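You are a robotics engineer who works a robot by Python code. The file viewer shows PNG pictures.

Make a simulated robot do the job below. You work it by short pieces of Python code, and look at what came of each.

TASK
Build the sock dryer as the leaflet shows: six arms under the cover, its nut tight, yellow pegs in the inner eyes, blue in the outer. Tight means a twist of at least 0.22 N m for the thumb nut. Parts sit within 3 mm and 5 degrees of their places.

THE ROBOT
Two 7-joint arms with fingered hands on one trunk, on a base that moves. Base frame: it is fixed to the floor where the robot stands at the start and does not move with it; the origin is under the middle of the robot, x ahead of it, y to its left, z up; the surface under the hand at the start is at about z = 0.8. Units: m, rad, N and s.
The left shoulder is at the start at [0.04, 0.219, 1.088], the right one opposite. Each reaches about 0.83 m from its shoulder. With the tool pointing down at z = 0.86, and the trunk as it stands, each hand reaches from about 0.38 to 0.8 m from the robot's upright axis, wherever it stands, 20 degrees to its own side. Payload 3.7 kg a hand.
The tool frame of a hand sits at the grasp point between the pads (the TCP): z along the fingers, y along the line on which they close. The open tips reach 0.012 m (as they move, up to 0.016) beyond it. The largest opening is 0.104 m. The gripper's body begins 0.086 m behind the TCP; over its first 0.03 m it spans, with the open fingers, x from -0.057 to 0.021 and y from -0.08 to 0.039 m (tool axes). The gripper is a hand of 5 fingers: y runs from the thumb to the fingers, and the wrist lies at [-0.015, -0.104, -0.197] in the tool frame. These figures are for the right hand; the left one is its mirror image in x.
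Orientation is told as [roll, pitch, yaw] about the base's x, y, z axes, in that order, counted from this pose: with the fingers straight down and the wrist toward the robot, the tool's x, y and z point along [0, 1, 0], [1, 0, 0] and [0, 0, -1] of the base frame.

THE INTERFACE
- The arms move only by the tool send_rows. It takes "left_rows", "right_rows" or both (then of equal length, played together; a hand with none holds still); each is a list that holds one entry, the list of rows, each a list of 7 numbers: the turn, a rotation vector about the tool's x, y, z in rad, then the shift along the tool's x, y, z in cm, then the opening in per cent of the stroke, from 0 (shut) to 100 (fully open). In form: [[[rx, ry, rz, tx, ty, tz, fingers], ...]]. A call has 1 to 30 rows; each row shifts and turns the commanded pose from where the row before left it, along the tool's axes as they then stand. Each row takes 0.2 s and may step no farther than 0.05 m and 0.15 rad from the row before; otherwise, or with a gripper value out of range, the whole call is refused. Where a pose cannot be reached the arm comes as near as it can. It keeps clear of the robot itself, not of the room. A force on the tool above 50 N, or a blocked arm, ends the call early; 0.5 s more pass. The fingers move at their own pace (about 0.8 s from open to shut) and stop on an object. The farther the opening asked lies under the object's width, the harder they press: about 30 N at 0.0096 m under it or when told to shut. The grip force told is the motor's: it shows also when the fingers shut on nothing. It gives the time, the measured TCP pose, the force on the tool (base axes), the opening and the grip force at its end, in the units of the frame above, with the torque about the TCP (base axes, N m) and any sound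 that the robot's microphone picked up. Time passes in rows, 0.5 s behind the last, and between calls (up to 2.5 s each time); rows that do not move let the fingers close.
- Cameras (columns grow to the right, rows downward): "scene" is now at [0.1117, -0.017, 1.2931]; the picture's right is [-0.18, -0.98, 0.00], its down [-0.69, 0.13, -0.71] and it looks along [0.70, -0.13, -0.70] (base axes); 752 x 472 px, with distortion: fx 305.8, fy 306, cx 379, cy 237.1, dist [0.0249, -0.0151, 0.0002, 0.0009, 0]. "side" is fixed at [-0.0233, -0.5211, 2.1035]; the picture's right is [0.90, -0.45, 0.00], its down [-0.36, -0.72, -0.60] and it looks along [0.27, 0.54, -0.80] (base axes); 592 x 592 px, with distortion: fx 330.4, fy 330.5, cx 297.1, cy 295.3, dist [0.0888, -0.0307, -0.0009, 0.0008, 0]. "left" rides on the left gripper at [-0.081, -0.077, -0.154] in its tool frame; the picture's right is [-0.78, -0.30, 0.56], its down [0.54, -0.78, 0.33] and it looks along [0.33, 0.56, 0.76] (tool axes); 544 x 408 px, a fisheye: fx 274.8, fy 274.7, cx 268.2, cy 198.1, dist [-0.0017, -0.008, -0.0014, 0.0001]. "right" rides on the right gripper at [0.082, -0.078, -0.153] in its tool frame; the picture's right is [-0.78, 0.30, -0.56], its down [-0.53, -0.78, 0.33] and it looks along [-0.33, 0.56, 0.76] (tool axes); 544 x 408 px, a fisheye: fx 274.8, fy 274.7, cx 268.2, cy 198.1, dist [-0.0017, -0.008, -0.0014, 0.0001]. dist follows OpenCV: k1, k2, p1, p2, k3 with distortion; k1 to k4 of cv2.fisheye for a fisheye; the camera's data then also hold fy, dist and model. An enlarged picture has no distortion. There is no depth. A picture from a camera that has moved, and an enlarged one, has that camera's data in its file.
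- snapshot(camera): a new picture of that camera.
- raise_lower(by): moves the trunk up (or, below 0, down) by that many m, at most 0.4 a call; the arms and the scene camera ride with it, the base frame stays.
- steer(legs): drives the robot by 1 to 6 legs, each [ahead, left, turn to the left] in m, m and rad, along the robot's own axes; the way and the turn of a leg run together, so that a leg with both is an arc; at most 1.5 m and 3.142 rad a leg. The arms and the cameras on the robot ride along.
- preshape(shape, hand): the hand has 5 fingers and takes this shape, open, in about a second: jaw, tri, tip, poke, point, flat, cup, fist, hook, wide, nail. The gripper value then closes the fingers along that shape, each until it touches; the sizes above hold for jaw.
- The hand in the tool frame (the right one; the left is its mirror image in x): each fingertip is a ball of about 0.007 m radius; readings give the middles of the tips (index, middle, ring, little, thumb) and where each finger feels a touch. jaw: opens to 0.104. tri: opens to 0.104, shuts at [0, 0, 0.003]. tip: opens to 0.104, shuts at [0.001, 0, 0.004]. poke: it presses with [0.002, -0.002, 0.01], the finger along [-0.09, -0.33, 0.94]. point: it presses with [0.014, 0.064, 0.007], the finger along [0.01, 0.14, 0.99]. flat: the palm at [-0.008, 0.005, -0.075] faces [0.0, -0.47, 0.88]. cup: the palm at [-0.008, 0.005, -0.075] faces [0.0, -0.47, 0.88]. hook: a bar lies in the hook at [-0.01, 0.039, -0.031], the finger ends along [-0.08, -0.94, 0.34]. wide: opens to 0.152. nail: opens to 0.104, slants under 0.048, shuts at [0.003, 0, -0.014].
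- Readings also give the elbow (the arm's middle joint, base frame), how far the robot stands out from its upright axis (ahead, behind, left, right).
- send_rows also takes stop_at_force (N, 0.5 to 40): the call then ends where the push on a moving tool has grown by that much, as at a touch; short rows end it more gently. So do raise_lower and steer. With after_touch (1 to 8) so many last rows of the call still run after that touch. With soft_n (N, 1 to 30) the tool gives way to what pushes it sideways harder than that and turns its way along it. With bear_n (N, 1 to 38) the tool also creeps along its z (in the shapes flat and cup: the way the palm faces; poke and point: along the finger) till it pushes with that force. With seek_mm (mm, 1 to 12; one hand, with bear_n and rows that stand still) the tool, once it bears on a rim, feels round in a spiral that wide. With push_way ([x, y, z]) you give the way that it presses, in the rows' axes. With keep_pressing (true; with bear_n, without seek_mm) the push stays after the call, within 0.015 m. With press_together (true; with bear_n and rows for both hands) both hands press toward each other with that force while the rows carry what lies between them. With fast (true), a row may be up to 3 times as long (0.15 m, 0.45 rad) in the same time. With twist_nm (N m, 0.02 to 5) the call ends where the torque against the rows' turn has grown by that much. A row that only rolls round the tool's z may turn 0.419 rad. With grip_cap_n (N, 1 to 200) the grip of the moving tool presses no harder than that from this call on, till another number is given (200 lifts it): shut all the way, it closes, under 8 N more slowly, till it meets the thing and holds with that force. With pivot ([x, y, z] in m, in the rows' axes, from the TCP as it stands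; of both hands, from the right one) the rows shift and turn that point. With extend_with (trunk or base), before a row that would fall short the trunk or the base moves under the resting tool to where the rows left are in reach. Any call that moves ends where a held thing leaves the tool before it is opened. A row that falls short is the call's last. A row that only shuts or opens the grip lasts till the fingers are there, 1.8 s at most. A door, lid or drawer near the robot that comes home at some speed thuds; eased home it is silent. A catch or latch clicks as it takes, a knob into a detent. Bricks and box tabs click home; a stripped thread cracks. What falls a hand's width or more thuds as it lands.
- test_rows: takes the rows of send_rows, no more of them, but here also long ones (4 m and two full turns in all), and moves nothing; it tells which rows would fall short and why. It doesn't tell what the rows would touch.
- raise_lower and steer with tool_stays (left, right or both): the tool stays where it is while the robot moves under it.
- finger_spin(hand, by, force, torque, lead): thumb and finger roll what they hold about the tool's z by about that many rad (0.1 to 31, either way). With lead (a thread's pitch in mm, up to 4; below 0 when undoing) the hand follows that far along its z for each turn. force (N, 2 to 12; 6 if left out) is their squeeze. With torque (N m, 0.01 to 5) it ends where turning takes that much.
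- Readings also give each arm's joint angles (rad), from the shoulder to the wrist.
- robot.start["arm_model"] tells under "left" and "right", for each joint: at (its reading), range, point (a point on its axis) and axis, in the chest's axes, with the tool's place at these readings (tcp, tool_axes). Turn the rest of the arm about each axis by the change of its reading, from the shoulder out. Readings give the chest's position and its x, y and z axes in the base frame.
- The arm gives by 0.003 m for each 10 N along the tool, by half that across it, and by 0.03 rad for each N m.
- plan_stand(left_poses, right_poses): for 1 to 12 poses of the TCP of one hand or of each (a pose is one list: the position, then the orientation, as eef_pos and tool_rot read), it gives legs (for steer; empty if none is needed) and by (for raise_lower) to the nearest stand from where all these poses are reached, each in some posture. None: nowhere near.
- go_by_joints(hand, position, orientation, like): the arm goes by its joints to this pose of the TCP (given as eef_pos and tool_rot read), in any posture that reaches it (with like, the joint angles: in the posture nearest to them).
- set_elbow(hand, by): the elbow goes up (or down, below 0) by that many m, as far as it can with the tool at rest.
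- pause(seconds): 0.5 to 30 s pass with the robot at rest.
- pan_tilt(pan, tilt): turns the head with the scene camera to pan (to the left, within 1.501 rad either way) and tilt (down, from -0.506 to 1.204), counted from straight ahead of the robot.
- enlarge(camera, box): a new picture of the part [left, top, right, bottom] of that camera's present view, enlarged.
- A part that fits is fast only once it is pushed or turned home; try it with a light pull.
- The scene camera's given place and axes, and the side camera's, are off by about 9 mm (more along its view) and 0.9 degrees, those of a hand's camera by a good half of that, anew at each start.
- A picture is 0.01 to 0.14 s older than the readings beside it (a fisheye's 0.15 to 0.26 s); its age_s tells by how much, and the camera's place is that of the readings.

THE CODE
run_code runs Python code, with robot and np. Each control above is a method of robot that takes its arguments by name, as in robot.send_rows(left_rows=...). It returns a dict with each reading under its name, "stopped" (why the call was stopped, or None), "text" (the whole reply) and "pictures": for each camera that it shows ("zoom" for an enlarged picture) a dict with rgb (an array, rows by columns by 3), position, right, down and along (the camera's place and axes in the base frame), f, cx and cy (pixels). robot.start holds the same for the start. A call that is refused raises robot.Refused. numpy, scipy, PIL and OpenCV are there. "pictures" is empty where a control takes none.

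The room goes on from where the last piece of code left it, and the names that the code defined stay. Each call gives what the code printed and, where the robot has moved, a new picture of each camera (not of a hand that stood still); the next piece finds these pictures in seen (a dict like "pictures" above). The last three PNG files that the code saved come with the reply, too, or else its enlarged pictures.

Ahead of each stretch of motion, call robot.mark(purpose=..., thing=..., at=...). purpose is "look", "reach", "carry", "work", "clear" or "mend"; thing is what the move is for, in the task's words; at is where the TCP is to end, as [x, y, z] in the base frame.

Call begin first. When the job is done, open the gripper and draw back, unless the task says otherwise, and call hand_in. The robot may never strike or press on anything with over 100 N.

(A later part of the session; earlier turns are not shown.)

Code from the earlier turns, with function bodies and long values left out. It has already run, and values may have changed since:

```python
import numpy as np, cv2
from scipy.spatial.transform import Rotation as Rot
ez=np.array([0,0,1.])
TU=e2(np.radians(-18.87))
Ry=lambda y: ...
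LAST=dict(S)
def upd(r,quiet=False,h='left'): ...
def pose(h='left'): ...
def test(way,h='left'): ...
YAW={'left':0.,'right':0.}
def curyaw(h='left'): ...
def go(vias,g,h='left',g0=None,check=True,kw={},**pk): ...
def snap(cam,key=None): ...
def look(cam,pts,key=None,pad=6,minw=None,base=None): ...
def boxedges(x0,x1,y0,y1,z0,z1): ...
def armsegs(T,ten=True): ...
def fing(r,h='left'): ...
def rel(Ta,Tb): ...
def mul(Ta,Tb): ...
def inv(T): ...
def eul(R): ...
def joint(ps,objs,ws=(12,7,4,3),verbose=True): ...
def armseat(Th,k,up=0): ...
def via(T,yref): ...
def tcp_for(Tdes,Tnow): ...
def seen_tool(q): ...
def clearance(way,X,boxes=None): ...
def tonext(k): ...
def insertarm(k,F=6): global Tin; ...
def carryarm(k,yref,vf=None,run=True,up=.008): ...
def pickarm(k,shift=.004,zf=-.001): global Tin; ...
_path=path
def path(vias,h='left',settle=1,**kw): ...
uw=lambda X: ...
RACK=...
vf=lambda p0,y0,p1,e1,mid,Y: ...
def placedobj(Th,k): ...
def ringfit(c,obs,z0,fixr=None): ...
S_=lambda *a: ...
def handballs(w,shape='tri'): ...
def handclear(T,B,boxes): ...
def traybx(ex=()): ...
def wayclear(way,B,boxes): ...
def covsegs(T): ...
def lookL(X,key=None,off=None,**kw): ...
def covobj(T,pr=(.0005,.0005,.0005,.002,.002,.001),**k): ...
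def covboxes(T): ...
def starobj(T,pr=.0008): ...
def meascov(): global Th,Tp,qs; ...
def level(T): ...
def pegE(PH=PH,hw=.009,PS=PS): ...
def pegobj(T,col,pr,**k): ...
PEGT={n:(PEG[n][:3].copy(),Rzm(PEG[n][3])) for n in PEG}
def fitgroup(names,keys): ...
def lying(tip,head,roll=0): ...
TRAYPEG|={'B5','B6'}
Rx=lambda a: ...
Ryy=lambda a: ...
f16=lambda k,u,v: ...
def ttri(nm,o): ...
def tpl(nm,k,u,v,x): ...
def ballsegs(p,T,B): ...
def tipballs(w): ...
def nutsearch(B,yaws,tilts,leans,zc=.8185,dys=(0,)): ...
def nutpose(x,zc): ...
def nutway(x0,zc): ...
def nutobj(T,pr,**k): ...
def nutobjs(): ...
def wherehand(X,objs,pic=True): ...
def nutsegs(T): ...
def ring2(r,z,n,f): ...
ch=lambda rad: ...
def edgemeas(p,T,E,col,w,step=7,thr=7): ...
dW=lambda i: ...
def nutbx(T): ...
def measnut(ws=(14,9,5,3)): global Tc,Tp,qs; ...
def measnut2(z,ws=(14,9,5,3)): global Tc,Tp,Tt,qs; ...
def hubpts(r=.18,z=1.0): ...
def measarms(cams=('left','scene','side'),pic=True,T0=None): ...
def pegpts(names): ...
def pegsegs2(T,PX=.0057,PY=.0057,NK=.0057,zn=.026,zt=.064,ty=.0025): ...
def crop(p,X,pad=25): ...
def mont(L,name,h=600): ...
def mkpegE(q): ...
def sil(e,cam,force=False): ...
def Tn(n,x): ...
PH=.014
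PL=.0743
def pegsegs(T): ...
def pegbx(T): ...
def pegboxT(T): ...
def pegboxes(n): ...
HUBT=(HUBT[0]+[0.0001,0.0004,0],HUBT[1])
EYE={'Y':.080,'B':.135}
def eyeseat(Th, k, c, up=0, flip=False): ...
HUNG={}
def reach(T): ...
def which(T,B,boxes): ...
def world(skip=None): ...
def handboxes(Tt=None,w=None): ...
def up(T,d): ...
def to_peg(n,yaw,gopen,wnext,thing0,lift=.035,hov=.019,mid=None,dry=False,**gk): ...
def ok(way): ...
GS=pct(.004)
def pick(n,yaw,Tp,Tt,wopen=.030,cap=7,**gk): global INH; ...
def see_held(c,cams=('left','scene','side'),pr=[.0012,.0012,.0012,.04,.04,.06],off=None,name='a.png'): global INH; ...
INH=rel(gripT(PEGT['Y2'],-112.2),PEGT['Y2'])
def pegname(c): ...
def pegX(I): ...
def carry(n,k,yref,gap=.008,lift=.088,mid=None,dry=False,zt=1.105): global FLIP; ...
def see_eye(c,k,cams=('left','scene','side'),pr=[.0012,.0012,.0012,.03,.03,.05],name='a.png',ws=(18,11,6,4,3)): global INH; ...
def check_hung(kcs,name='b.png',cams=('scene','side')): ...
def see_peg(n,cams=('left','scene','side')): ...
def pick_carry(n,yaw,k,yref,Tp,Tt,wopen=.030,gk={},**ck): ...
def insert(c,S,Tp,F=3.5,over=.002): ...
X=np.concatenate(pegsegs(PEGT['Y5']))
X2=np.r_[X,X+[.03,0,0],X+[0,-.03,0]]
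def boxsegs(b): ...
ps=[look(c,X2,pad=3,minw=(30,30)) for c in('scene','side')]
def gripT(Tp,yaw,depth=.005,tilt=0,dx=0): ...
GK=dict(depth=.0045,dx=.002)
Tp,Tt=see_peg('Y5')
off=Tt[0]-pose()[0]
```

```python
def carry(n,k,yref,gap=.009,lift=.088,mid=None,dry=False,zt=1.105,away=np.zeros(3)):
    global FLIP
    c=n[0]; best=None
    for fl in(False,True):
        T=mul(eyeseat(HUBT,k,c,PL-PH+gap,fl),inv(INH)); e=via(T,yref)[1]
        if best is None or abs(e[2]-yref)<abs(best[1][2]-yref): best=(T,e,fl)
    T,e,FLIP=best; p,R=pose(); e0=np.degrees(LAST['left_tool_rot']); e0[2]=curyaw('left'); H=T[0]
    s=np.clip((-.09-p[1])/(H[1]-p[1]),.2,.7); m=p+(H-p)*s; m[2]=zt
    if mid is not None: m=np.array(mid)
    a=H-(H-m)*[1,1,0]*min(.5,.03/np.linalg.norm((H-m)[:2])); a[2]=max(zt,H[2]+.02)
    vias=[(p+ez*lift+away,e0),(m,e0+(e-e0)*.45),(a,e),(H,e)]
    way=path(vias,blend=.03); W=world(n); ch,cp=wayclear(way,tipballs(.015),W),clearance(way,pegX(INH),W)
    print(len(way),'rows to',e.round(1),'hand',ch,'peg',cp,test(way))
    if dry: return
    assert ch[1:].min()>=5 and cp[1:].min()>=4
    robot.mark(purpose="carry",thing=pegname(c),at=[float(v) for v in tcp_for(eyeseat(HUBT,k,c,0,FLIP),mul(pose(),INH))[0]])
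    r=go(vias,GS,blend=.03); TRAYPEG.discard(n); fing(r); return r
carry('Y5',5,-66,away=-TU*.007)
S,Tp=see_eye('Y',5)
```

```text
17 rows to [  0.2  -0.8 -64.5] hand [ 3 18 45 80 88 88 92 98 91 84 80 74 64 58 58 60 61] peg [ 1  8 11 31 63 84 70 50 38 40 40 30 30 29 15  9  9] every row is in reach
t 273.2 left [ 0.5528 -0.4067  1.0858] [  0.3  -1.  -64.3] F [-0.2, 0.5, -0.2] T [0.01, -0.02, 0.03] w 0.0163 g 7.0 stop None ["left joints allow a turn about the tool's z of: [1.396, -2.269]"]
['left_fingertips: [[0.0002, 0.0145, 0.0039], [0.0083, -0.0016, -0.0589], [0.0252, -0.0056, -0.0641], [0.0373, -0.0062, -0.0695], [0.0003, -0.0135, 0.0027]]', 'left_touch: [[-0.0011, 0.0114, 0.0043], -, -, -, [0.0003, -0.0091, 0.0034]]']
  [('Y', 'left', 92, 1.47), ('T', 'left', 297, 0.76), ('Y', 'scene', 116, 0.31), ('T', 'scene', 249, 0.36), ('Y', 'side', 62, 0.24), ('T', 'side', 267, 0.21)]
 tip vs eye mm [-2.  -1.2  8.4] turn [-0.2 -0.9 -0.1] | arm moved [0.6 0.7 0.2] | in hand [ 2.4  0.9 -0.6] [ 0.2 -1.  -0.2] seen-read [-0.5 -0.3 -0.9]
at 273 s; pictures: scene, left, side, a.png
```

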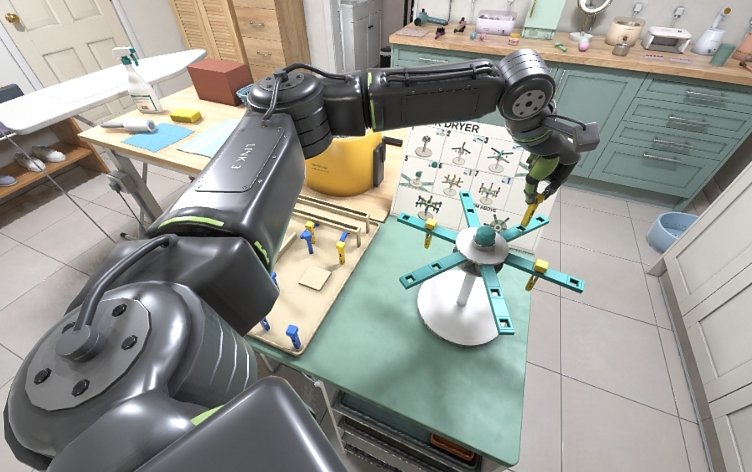

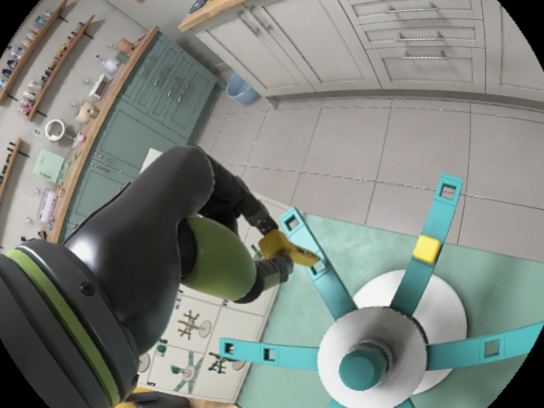

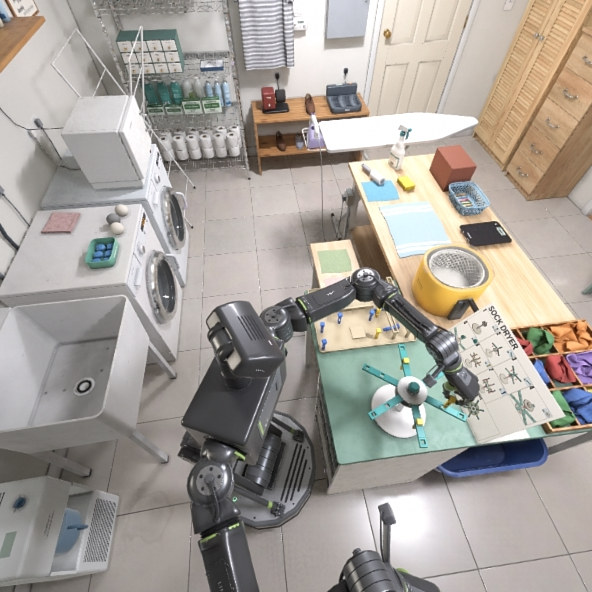

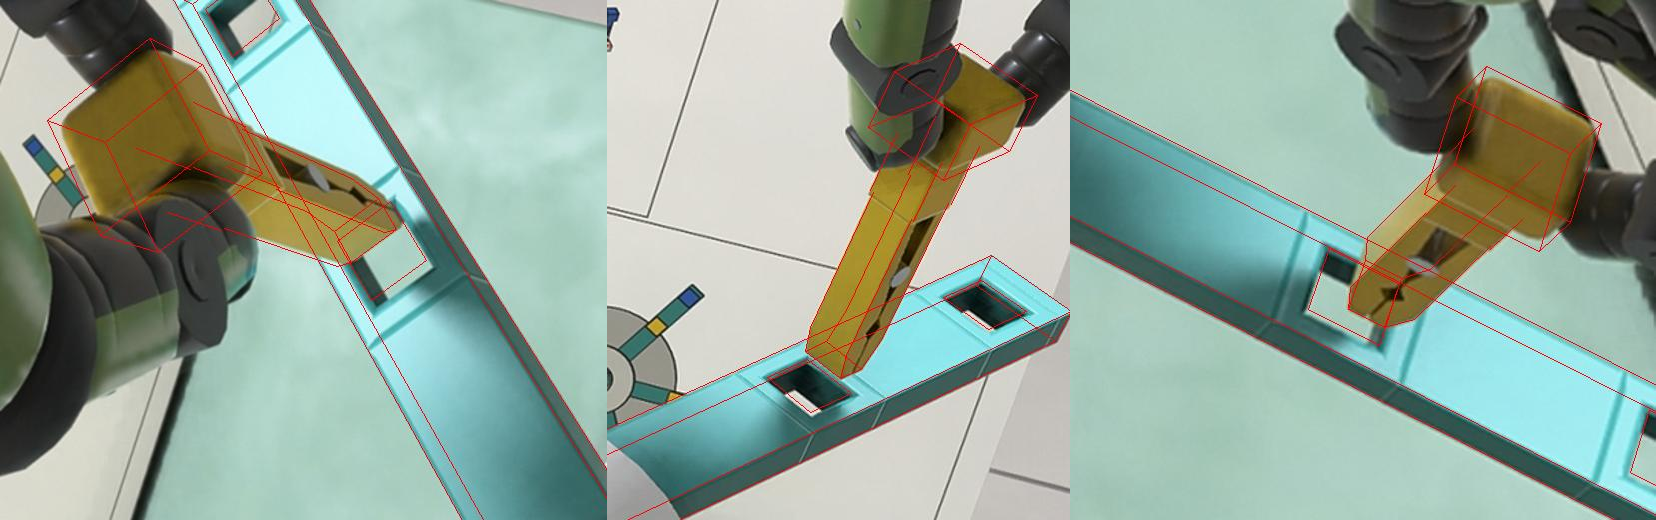

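```python
S,Tp=see_eye('Y',5,ws=(24,16,11,6,4,3))
```

```text
[('Y', 'left', 92, 1.51), ('T', 'left', 294, 0.78), ('Y', 'scene', 114, 0.3), ('T', 'scene', 249, 0.37), ('Y', 'side', 62, 0.24), ('T', 'side', 267, 0.22)]
 tip vs eye mm [-1.8 -1.3  8.2] turn [-0.2 -0.9 -0. ] | arm moved [0.7 0.6 0.1] | in hand [ 2.5  1.1 -0.3] [ 0.1 -0.   0. ] seen-read [-0.4 -0.4 -0.9]
at 273 s; pictures: a.png
```

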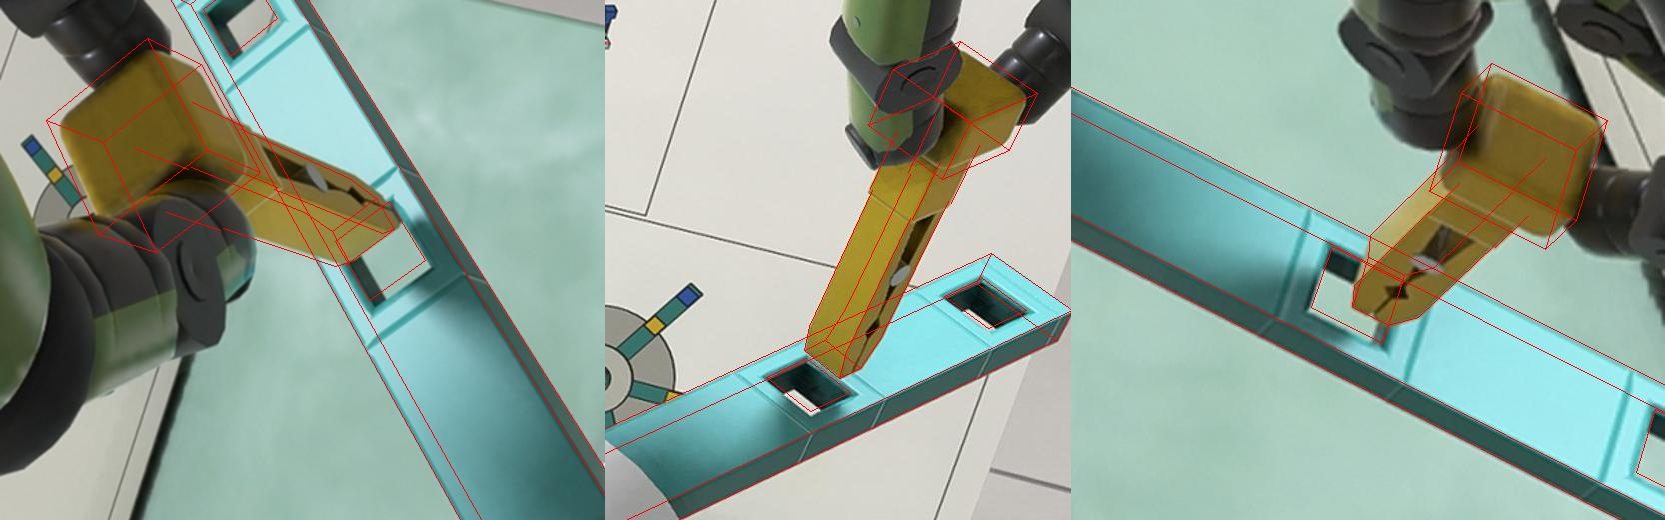

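```python
_seen_tool=seen_tool
def see_eye(c,k,cams=('left','scene','side'),pr=[.0012,.0012,.0012,.03,.03,.05],name='a.png',ws=(18,11,6,4,3)):
    global INH
    Tt=pose(); T=mul(Tt,INH); S=eyeseat(HUBT,k,c,0,FLIP); X=np.concatenate(pegsegs(T)); A=armseat(HUBT,k)
    Xa=np.array([[EYE[c]+dx,dy,0] for dx in(-.035,.03) for dy in(-.015,.015)])@A[1].T+A[0]; X2=np.r_[X,Xa]
    ps=[look(cm,X2,pad=5,minw=(140,105) if cm=='left' else (70,70)) for cm in cams]
    hb=handboxes(Tt); o=pegobj(T,c,pr); o['boxes']=lambda T:pegbx(T)+hb+sum([pegboxT(eyeseat(HUBT,*kc)) for kc in HUNG],[])+[((HUBT[0],np.eye(3)),np.array([-.04,-.04,.009]),np.array([.04,.04,.017]))]
    oa=placedobj(HUBT,k); oa['prior']=np.array([.001,.001,.0004,.004,.004,.004]); oa['step']=5
    Ts,qs,C=joint(ps,[o,oa],ws=ws,verbose=1); Tp,Ta=Ts
    S=mul(Ta,rel(A,S)); D=rel(S,Tp); tip=D[0]+D[1]@[0,0,-PL]+[0,0,PH]
    print(' tip vs eye mm',(tip*1000).round(1),'turn',eul(D[1]),'| arm moved',((Ta[0]-A[0])*1000).round(1),end=' ')
    if cams[0]=='left':
        Tt=seen_tool(qs[0]); I2=rel(Tt,Tp); print('| in hand',(I2[0]*1000).round(1),eul(INH[1].T@I2[1]),'seen-read',((Tt[0]-pose()[0])*1000).round(1),end=''); INH=I2
    print()
    mont([(crop(q,X2,25),dict(segs=pegsegs(Tp)+armsegs(Ta))) for q in qs],name,520)
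    return S,Tp
S,Tp=see_eye('Y',5,cams=('scene','side'),name='b.png')
S1,Tp1=see_eye('Y',5,cams=('left','side'),name='c.png')
print([ (c,snap(c).get('age_s')) for c in('left','scene','side')])
```

```text
[('Y', 'scene', 113, 0.15), ('T', 'scene', 249, 0.23), ('Y', 'side', 66, 0.32), ('T', 'side', 266, 0.21)]
 tip vs eye mm [-1.6 -1.5  7.9] turn [-0.2 -0.6  0. ] | arm moved [0.6 0.5 0.2] 
  [('Y', 'left', 102, 0.2), ('T', 'left', 304, 0.55), ('Y', 'side', 68, 0.55), ('T', 'side', 267, 0.21)]
 tip vs eye mm [-3.6 -1.  10. ] turn [-0.2 -0.2  0.1] | arm moved [ 0.9  0.7 -0.1] | in hand [ 1.6  0.2 -2.7] [-0.   0.8  0.2] seen-read [ 0.2 -1.1 -1.8]
[('left', 0.189), ('scene', 0.03), ('side', 0.065)]
at 273 s; pictures: b.png, c.png
```

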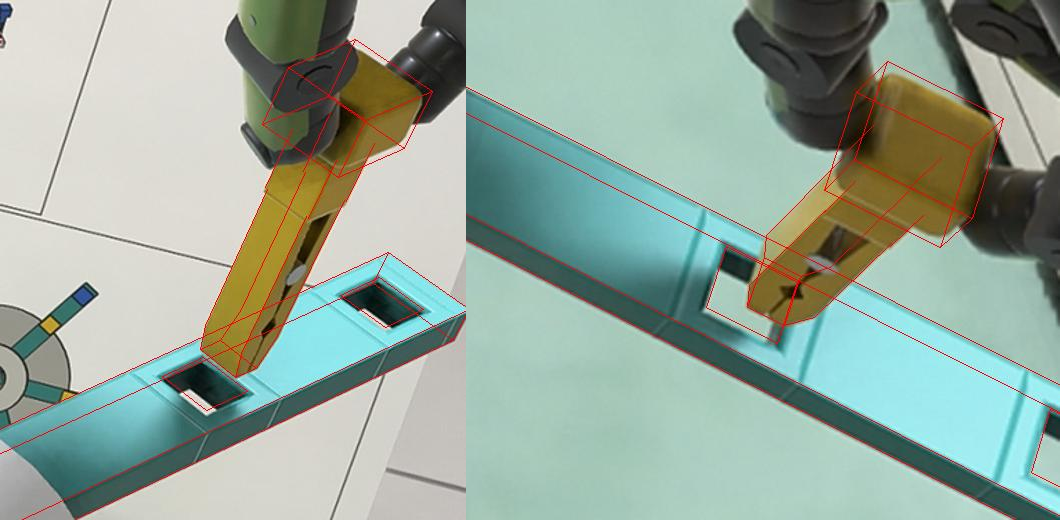

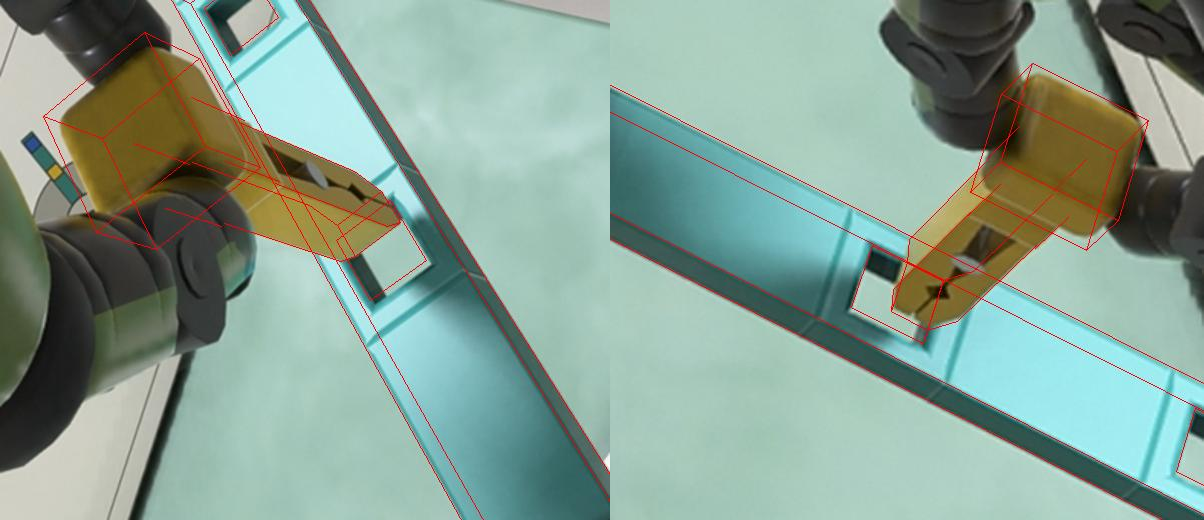

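```python
r=upd(robot.pause(seconds=0.5))
S,Tp=see_eye('Y',5)
```

```text
t 273.7 left [ 0.5526 -0.407   1.0857] [  0.3  -0.9 -64.3] F [0.7, 0.4, 0.1] T [0.03, 0.03, 0.02] w 0.0163 g 6.9 stop None []
  [('Y', 'left', 104, 0.15), ('T', 'left', 304, 0.3), ('Y', 'scene', 117, 0.18), ('T', 'scene', 249, 0.22), ('Y', 'side', 60, 0.3), ('T', 'side', 267, 0.18)]
 tip vs eye mm [-2.1 -1.4  8.1] turn [-0.1 -0.7  0.4] | arm moved [0.2 0.7 0.3] | in hand [ 1.5  0.  -2.2] [-0.3 -0.2  0.2] seen-read [ 0.7 -0.4 -2.3]
at 274 s; pictures: scene, side, a.png
```

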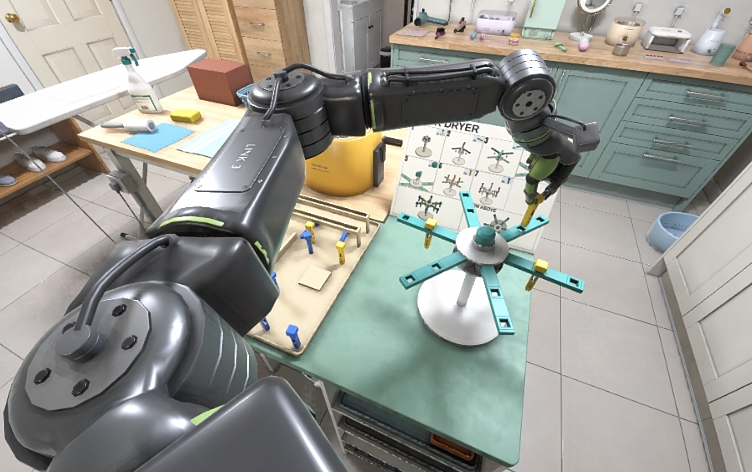

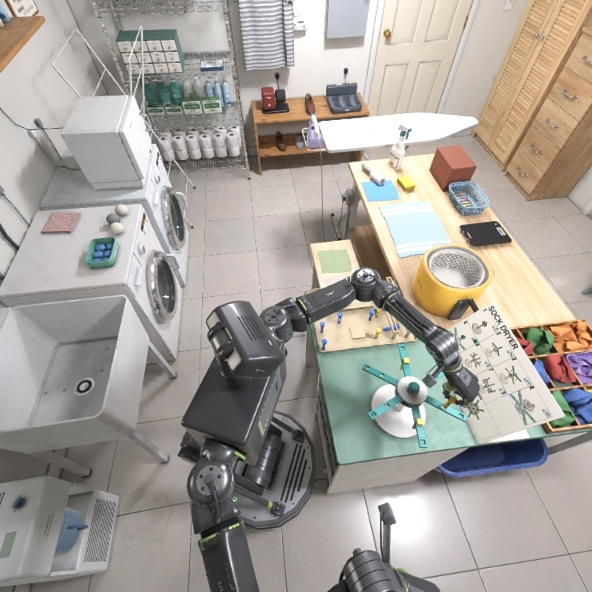

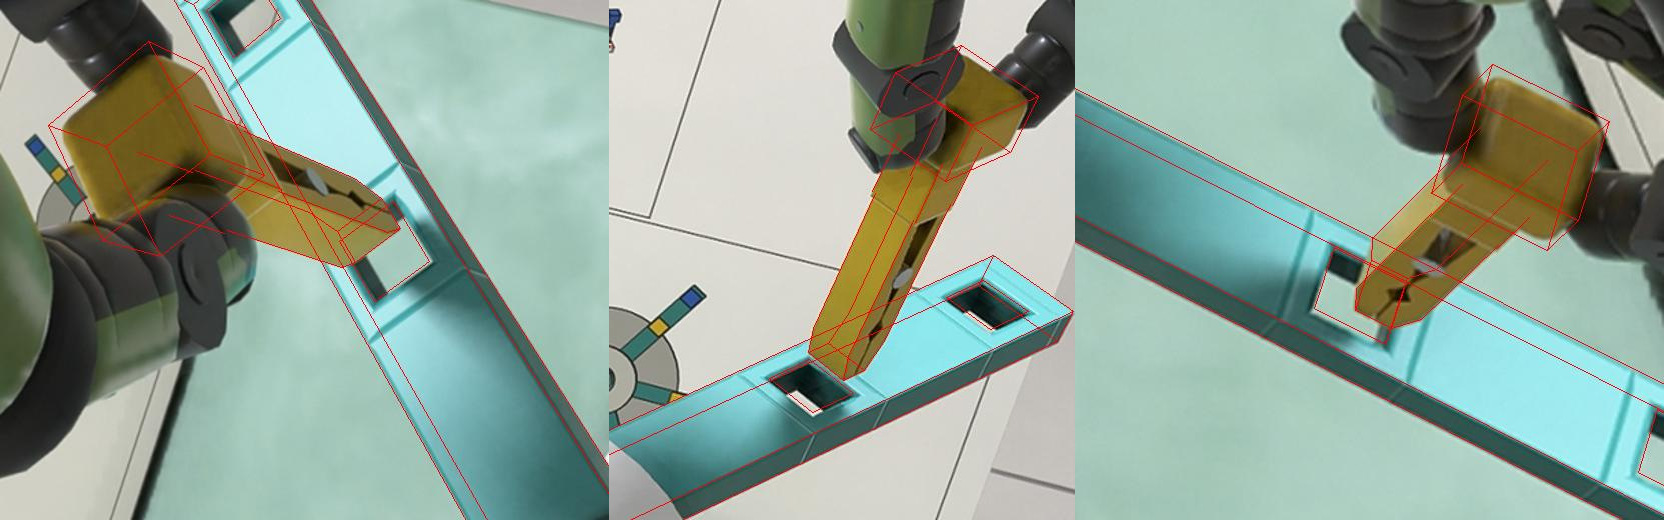

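```python
r=insert('Y',S,Tp,F=4.5,over=.003)
S,Tp=see_eye('Y',5)
def testplace(k,c,yaw,via0):
    T=gripT(eyeseat(HUBT,k,c),yaw); y0=curyaw('left')
    way=[up(pose(),.05),(np.array([.58,-.1,1.1]),Ry((y0+via0[1])/2)),(via0[0]+ez*.09,Ry(via0[1])),(via0[0],Ry(via0[1])),(via0[0]+ez*.09,Ry(via0[1])),(np.array([.58,-.1,1.1]),Ry((yaw+via0[1])/2)),up(T,.085),T]
    return test(way)[:110],which(T,tipballs(.03),world())
for k,y in[(0,93),(3,93),(2,33)]: print(k,y,testplace(k,'Y',y,(PEGT['Y3'][0],74)))
print(testplace(2,'Y',33,(PEGT['Y4'][0],-24)))
for k in(0,3): print(k,testplace(k,'Y',10,(PEGT['Y6'][0],54)))
```

```text
t 277.6 left [ 0.5545 -0.4035  1.0175] [ -0.5  -0.8 -64.7] F [1.6, 0.4, 0.5] T [0.01, -0.04, 0.0] w 0.0161 g 7.5 stop stopped in row 14 (left hand): the force on the tool changed by as much as was asked; the commanded pose now lies on the row's line, as far along as the tool got ["left joints allow a turn about the tool's z of: [1.396, -2.443]", "stopped in row 14 (left hand): the force on the tool changed by as much as was asked; the commanded pose now lies on the row's line, as far along as the tool got"]
 above seat by mm 0.2
['left_fingertips: [[0.0002, 0.0145, 0.0039], [0.0083, -0.0016, -0.0589], [0.0252, -0.0056, -0.0641], [0.0373, -0.0062, -0.0695], [0.0003, -0.0135, 0.0027]]', 'left_touch: [[-0.0008, 0.0108, 0.0044], -, -, -, [-0.0007, -0.01, 0.0036]]']
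  [('Y', 'left', 75, 0.3), ('T', 'left', 239, 0.46), ('Y', 'scene', 69, 0.16), ('T', 'scene', 157, 0.35), ('Y', 'side', 49, 0.21), ('T', 'side', 190, 0.26)]
 tip vs eye mm [ -0.4   0.8 -59.5] turn [ 0.4  0.6 -0.1] | arm moved [0.3 0.5 0.3] | in hand [ 1.6  0.4 -2. ] [ 0.2  0.1 -0.1] seen-read [ 0.6 -0.8 -1.6]
0 93 ('every row is in reach', (5, 'ball', 0, 'box', [0.6, -0.31, 1.0]))
3 93 ('left hand would fall short: row 7, 8 (row 7: joint 3, 7 at its end (1 is at the shoulder); short by 0.061 m an', (5, 'ball', 0, 'box', [0.4, -0.32, 1.0]))
2 33 ('every row is in reach', (5, 'ball', 0, 'box', [0.45, -0.24, 1.0]))
('every row is in reach', (5, 'ball', 0, 'box', [0.45, -0.24, 1.0]))
0 ('every row is in reach', (0, 'ball', 72, 'box', [0.6, -0.31, 1.0]))
3 ('every row is in reach', (0, 'ball', 72, 'box', [0.4, -0.32, 1.0]))
at 278 s; pictures: scene, left, side, a.png
```

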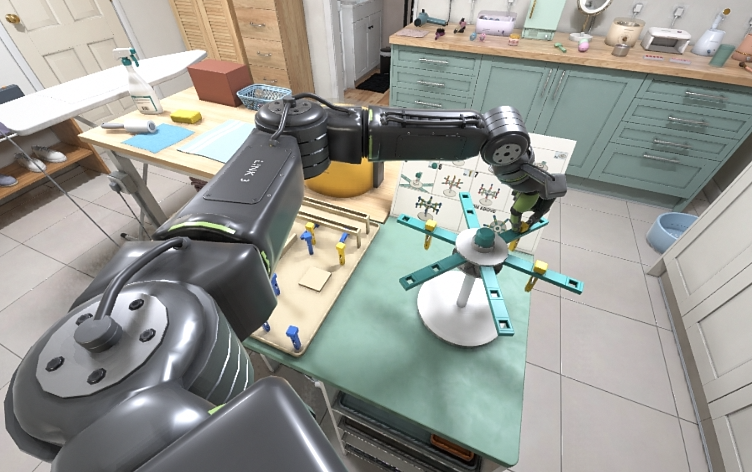

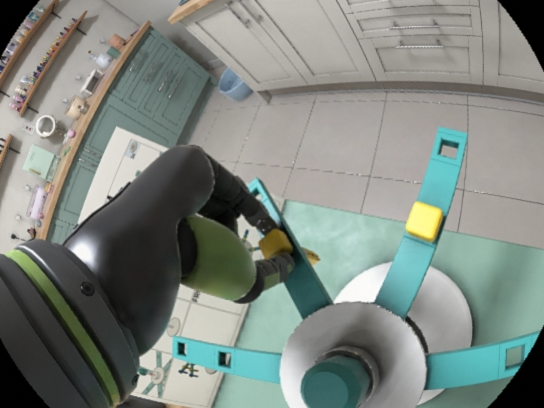

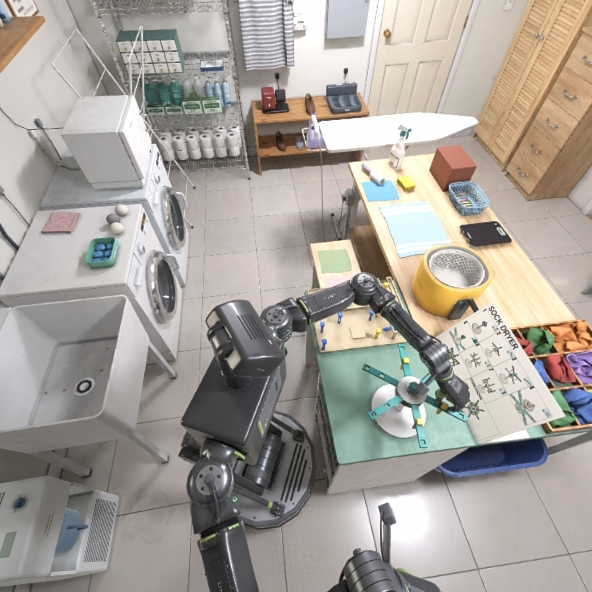

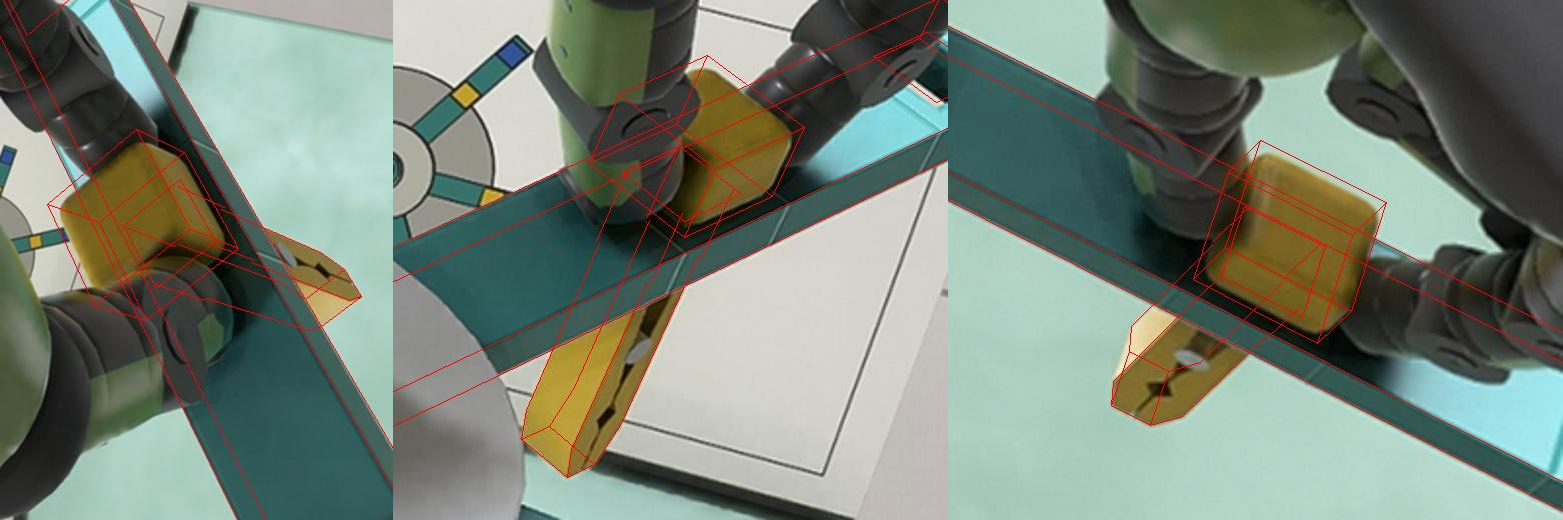

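```python
_path1=path
def path(vias,h='left',settle=2,**kw):
    w=_path1(vias,h,settle=settle,**kw)
    if hasattr(_path1,'last') and not hasattr(path,'last'): path.last=_path1.last
    return w
HUNG[(5,'Y')]='Y5'
print(which(gripT(PEGT['Y4'],-24),tipballs(.030),world('Y4')))
to_peg('Y4',-24,.030,.030,'yellow peg',lift=.045,hov=.022,dry=True)
print(path.last[-1])
```

```text
(29, 'ball', 5, 'box', [0.72, 0.08, 0.86])
18 rows; clear [ 2  9 25 24 31 39 39 53 58 67 78 87 84 49 21 13 13 13] every row is in reach
[  0.6462   0.1964   0.8687   0.      -0.     -21.1475]
at 278 s; pictures: scene, side
```

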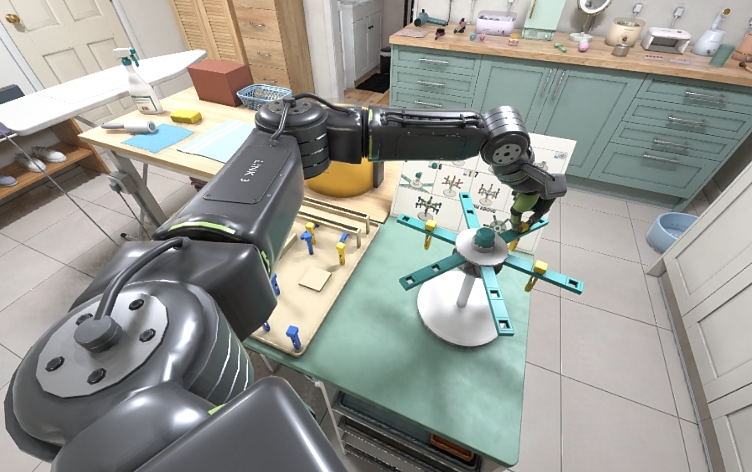

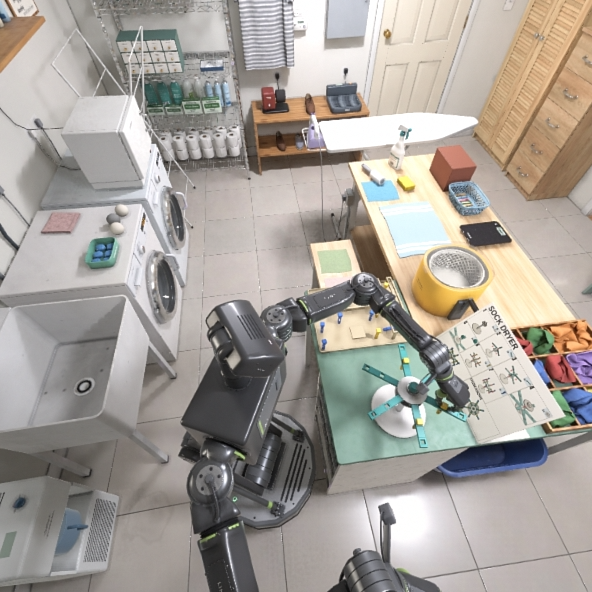

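```python
del _path.last
to_peg('Y4',-24,.030,.030,'yellow peg',lift=.045,hov=.022); print(YAW)
check_hung([(5,'Y')],name='c.png')
Tp,Tt=see_peg('Y4')
```

```text
18 rows; clear [ 2  9 25 24 31 39 39 53 58 67 78 87 84 49 21 13 13 13] every row is in reach
t 282.8 left [ 0.6081 -0.0258  0.8965] [ -0.2   0.2 -24.2] F [-0.7, -0.9, 0.0] T [-0.03, 0.02, -0.04] w 0.0307 g 0.1 stop None ["left joints allow a turn about the tool's z of: [0.175, -2.443]"]
{'left': np.float64(-24.000000000000004), 'right': -44}
 hung 5 Y head bottom vs seat mm [ 0.2 -0.2 -0. ] turn [ 0.2 -0.  -0.1] arm moved [0.2 0.2 0.1]
  [('Y', 'left', 114, 0.14), ('Y', 'scene', 103, 0.17), ('Y', 'side', 69, 0.11)]
 peg moved [0.1 0.2 0.1] [-0.   0.   0.1] seen-read [ 0.4  1.2 -1. ] peg in tool [ 1.5 -1.8 18.8]
at 283 s; pictures: scene, left, side, c.png, a.png
```

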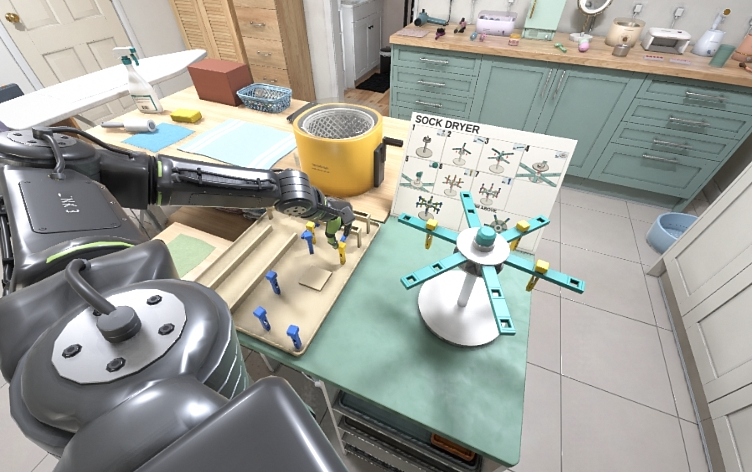

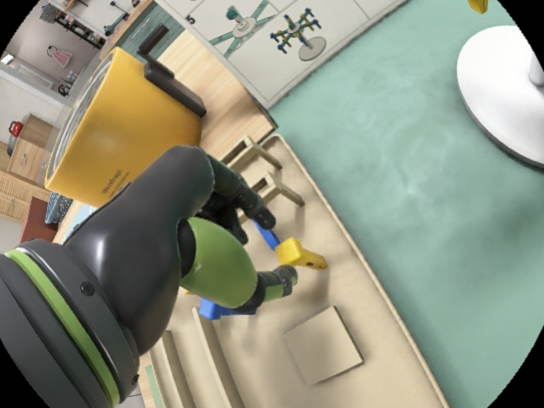

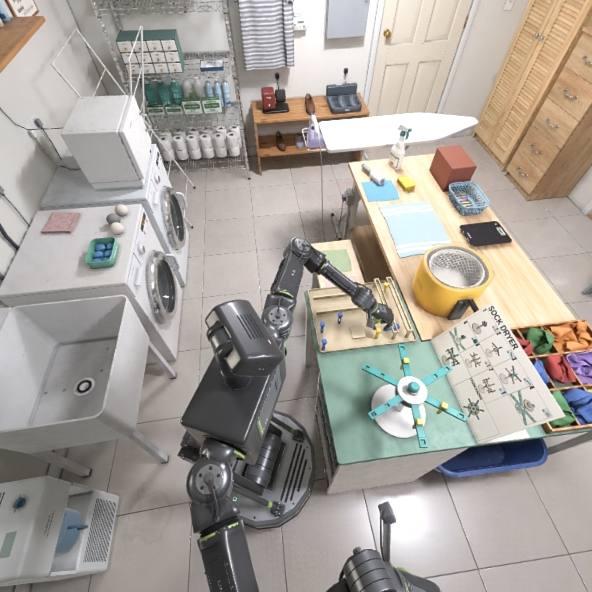

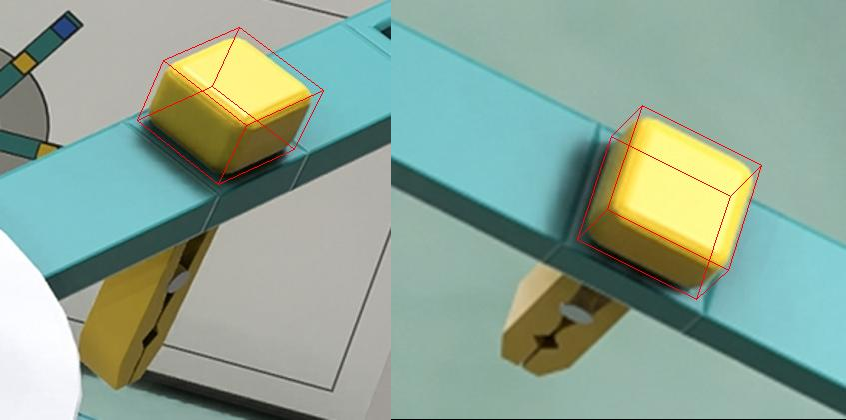

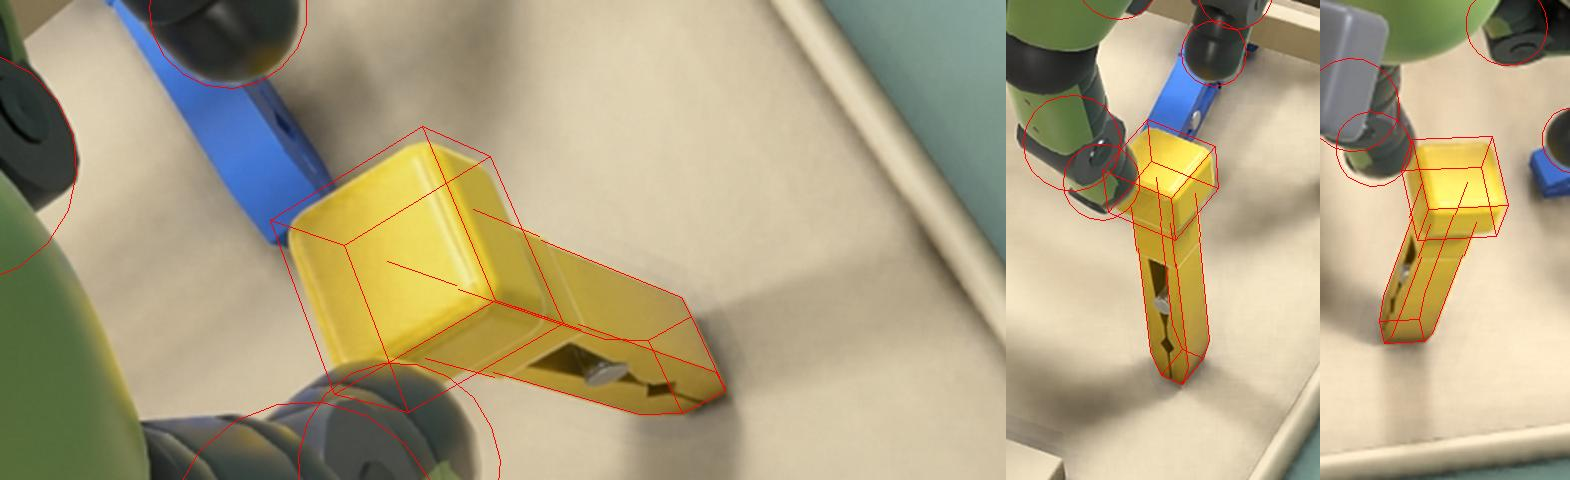

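```python
S,Tp=pick_carry('Y4',-24,2,33,Tp,Tt)
```

```text
t 285.4 left [ 0.6065 -0.0239  0.8778] [ -0.1  -0.2 -23.7] F [-0.2, 0.2, -0.5] T [0.0, -0.01, 0.01] w 0.0154 g 6.9 stop None ["left joints allow a turn about the tool's z of: [0.175, -2.443]"]
['left_fingertips: [[-0.001, 0.0122, 0.0039], [0.0086, -0.0044, -0.053], [0.0251, -0.0068, -0.0598], [0.036, -0.0086, -0.0664], [0.0, -0.0167, 0.0027]]', 'left_touch: [[-0.0006, 0.008, 0.0034], -, -, -, [-0.0002, -0.0113, 0.0026]]']
  [('Y', 'left', 119, 0.17), ('Y', 'scene', 77, 0.14), ('Y', 'side', 45, 0.18)]
 in hand [-0.4 -1.8 -0.7] change [-0.4 -1.8  0.5] [-0.2 -1.1 -0.4] axis [-0.02   0.013  1.   ] seen-read [ 2.   1.1 -1.3]
15 rows to [ 0.2  1.1 33.4] hand [ 38  47  70 105 100  97 100 102 100  96  88  75  70  70  70] peg [47 49 58 69 96 81 69 57 56 59 32 15  9  9  9] every row is in reach
t 289.1 left [ 0.4455 -0.2307  1.0842] [ 0.6  0.9 33.5] F [-0.8, 0.7, 0.1] T [0.0, -0.02, 0.0] w 0.0153 g 7.0 stop None ["left joints allow a turn about the tool's z of: [5.236, -0.873]"]
['left_fingertips: [[-0.001, 0.0122, 0.0039], [0.0093, -0.0019, -0.0588], [0.0249, -0.0038, -0.0667], [0.0367, -0.0061, -0.0708], [0.0, -0.0167, 0.0027]]', 'left_touch: [[-0.0014, 0.008, 0.0045], -, -, -, [-0.0001, -0.011, 0.0026]]']
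  [('Y', 'left', 118, 0.19), ('T', 'left', 220, 0.09), ('Y', 'scene', 124, 0.12), ('T', 'scene', 344, 0.27), ('Y', 'side', 11, 2.36), ('T', 'side', 202, 0.1)]
 tip vs eye mm [-1.9 -2.5  7.1] turn [ 0.3  0.3 -0.3] | arm moved [0.4 1.9 0.1] | in hand [-1.1 -2.5 -1.4] [ 0.1  0.6 -0.4] seen-read [ 1.  -0.1 -1.6]
at 289 s; pictures: scene, left, side, b.png, a.png
```

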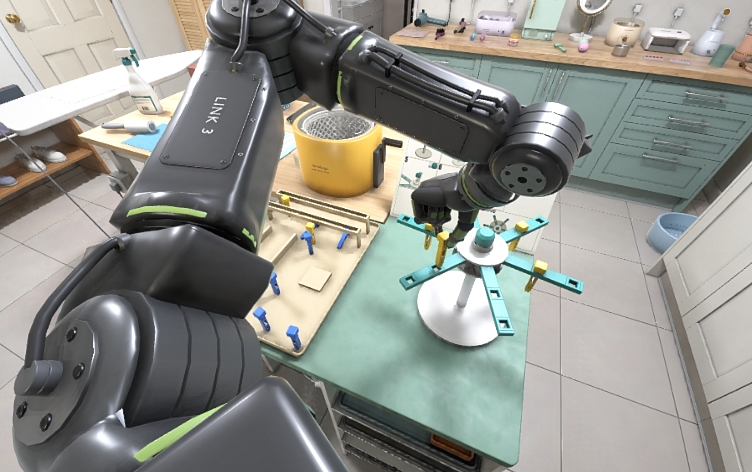

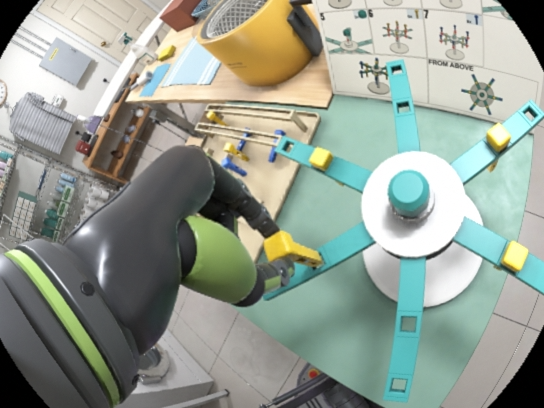

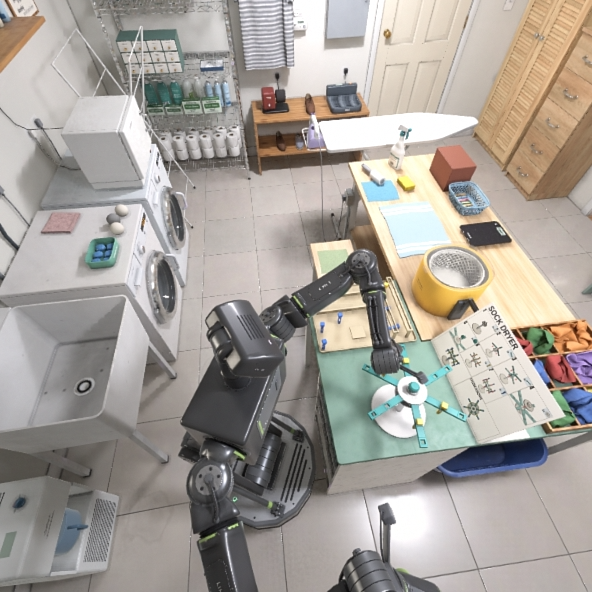

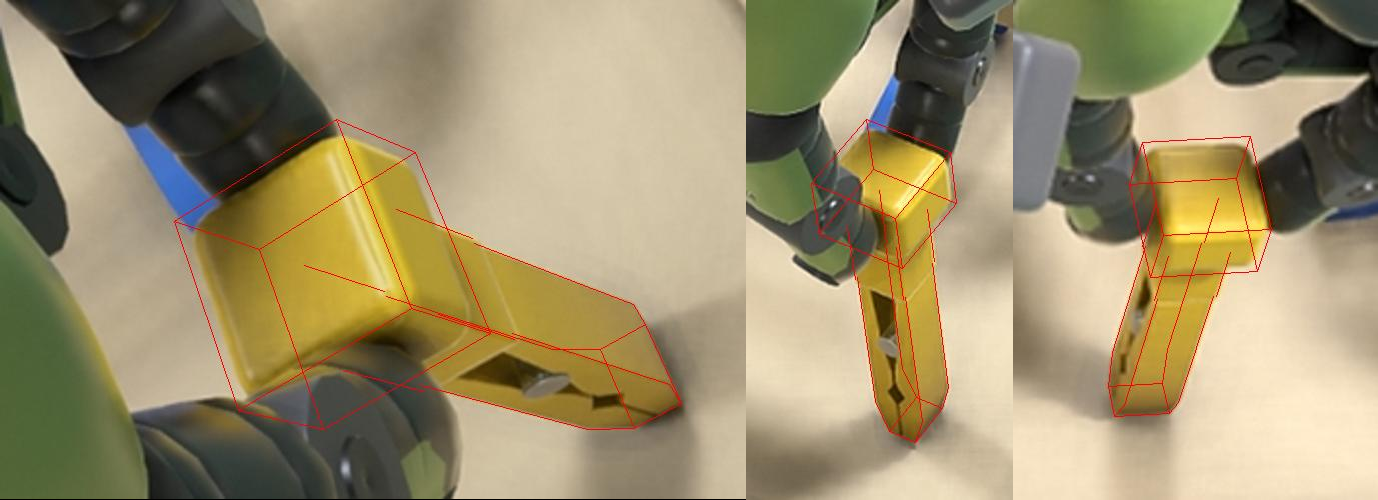

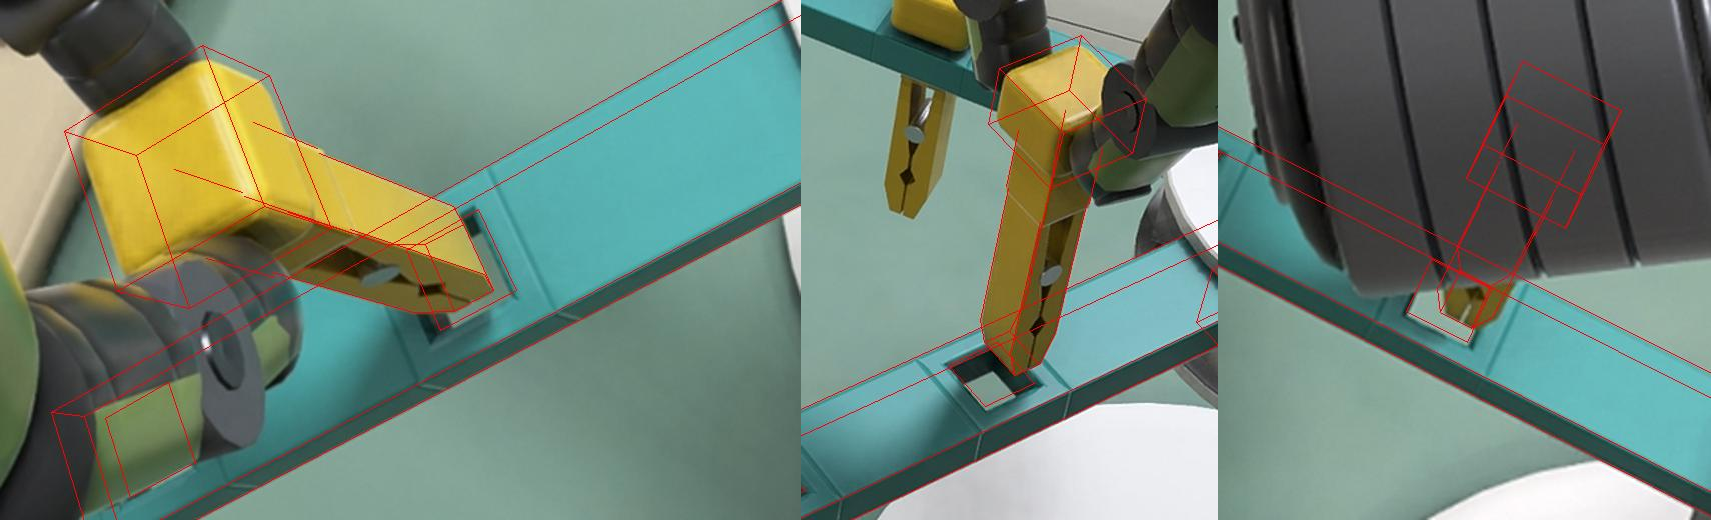

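```python
r=insert('Y',S,Tp,F=4.5,over=.003)
S,Tp=see_eye('Y',2)
```

```text
t 292.9 left [ 0.446  -0.2271  1.017 ] [ 0.3  0.6 33.5] F [-0.4, 0.3, 2.0] T [0.02, -0.01, 0.0] w 0.0151 g 6.5 stop stopped in row 14 (left hand): the force on the tool changed by as much as was asked; the commanded pose now lies on the row's line, as far along as the tool got ["left joints allow a turn about the tool's z of: [5.411, -0.524]", "stopped in row 14 (left hand): the force on the tool changed by as much as was asked; the commanded pose now lies on the row's line, as far along as the tool got"]
 above seat by mm 0.2
['left_fingertips: [[-0.001, 0.0122, 0.0039], [0.0093, -0.0019, -0.0588], [0.0249, -0.0038, -0.0667], [0.0367, -0.0061, -0.0708], [0.0, -0.0167, 0.0027]]', 'left_touch: [[-0.0007, 0.0083, 0.0047], -, -, -, [-0.0007, -0.0115, 0.003]]']
  [('Y', 'left', 85, 0.25), ('T', 'left', 170, 0.23), ('Y', 'scene', 83, 0.21), ('T', 'scene', 211, 0.36), ('T', 'side', 38, 0.1)]
 tip vs eye mm [ -0.8   0.6 -58.3] turn [-0.2 -0.2  0. ] | arm moved [0.8 1.4 0.1] | in hand [-1.7 -3.4 -3.2] [-0.3 -0.2  0. ] seen-read [-0.3  0.5 -1.6]
at 293 s; pictures: scene, left, side, a.png
```

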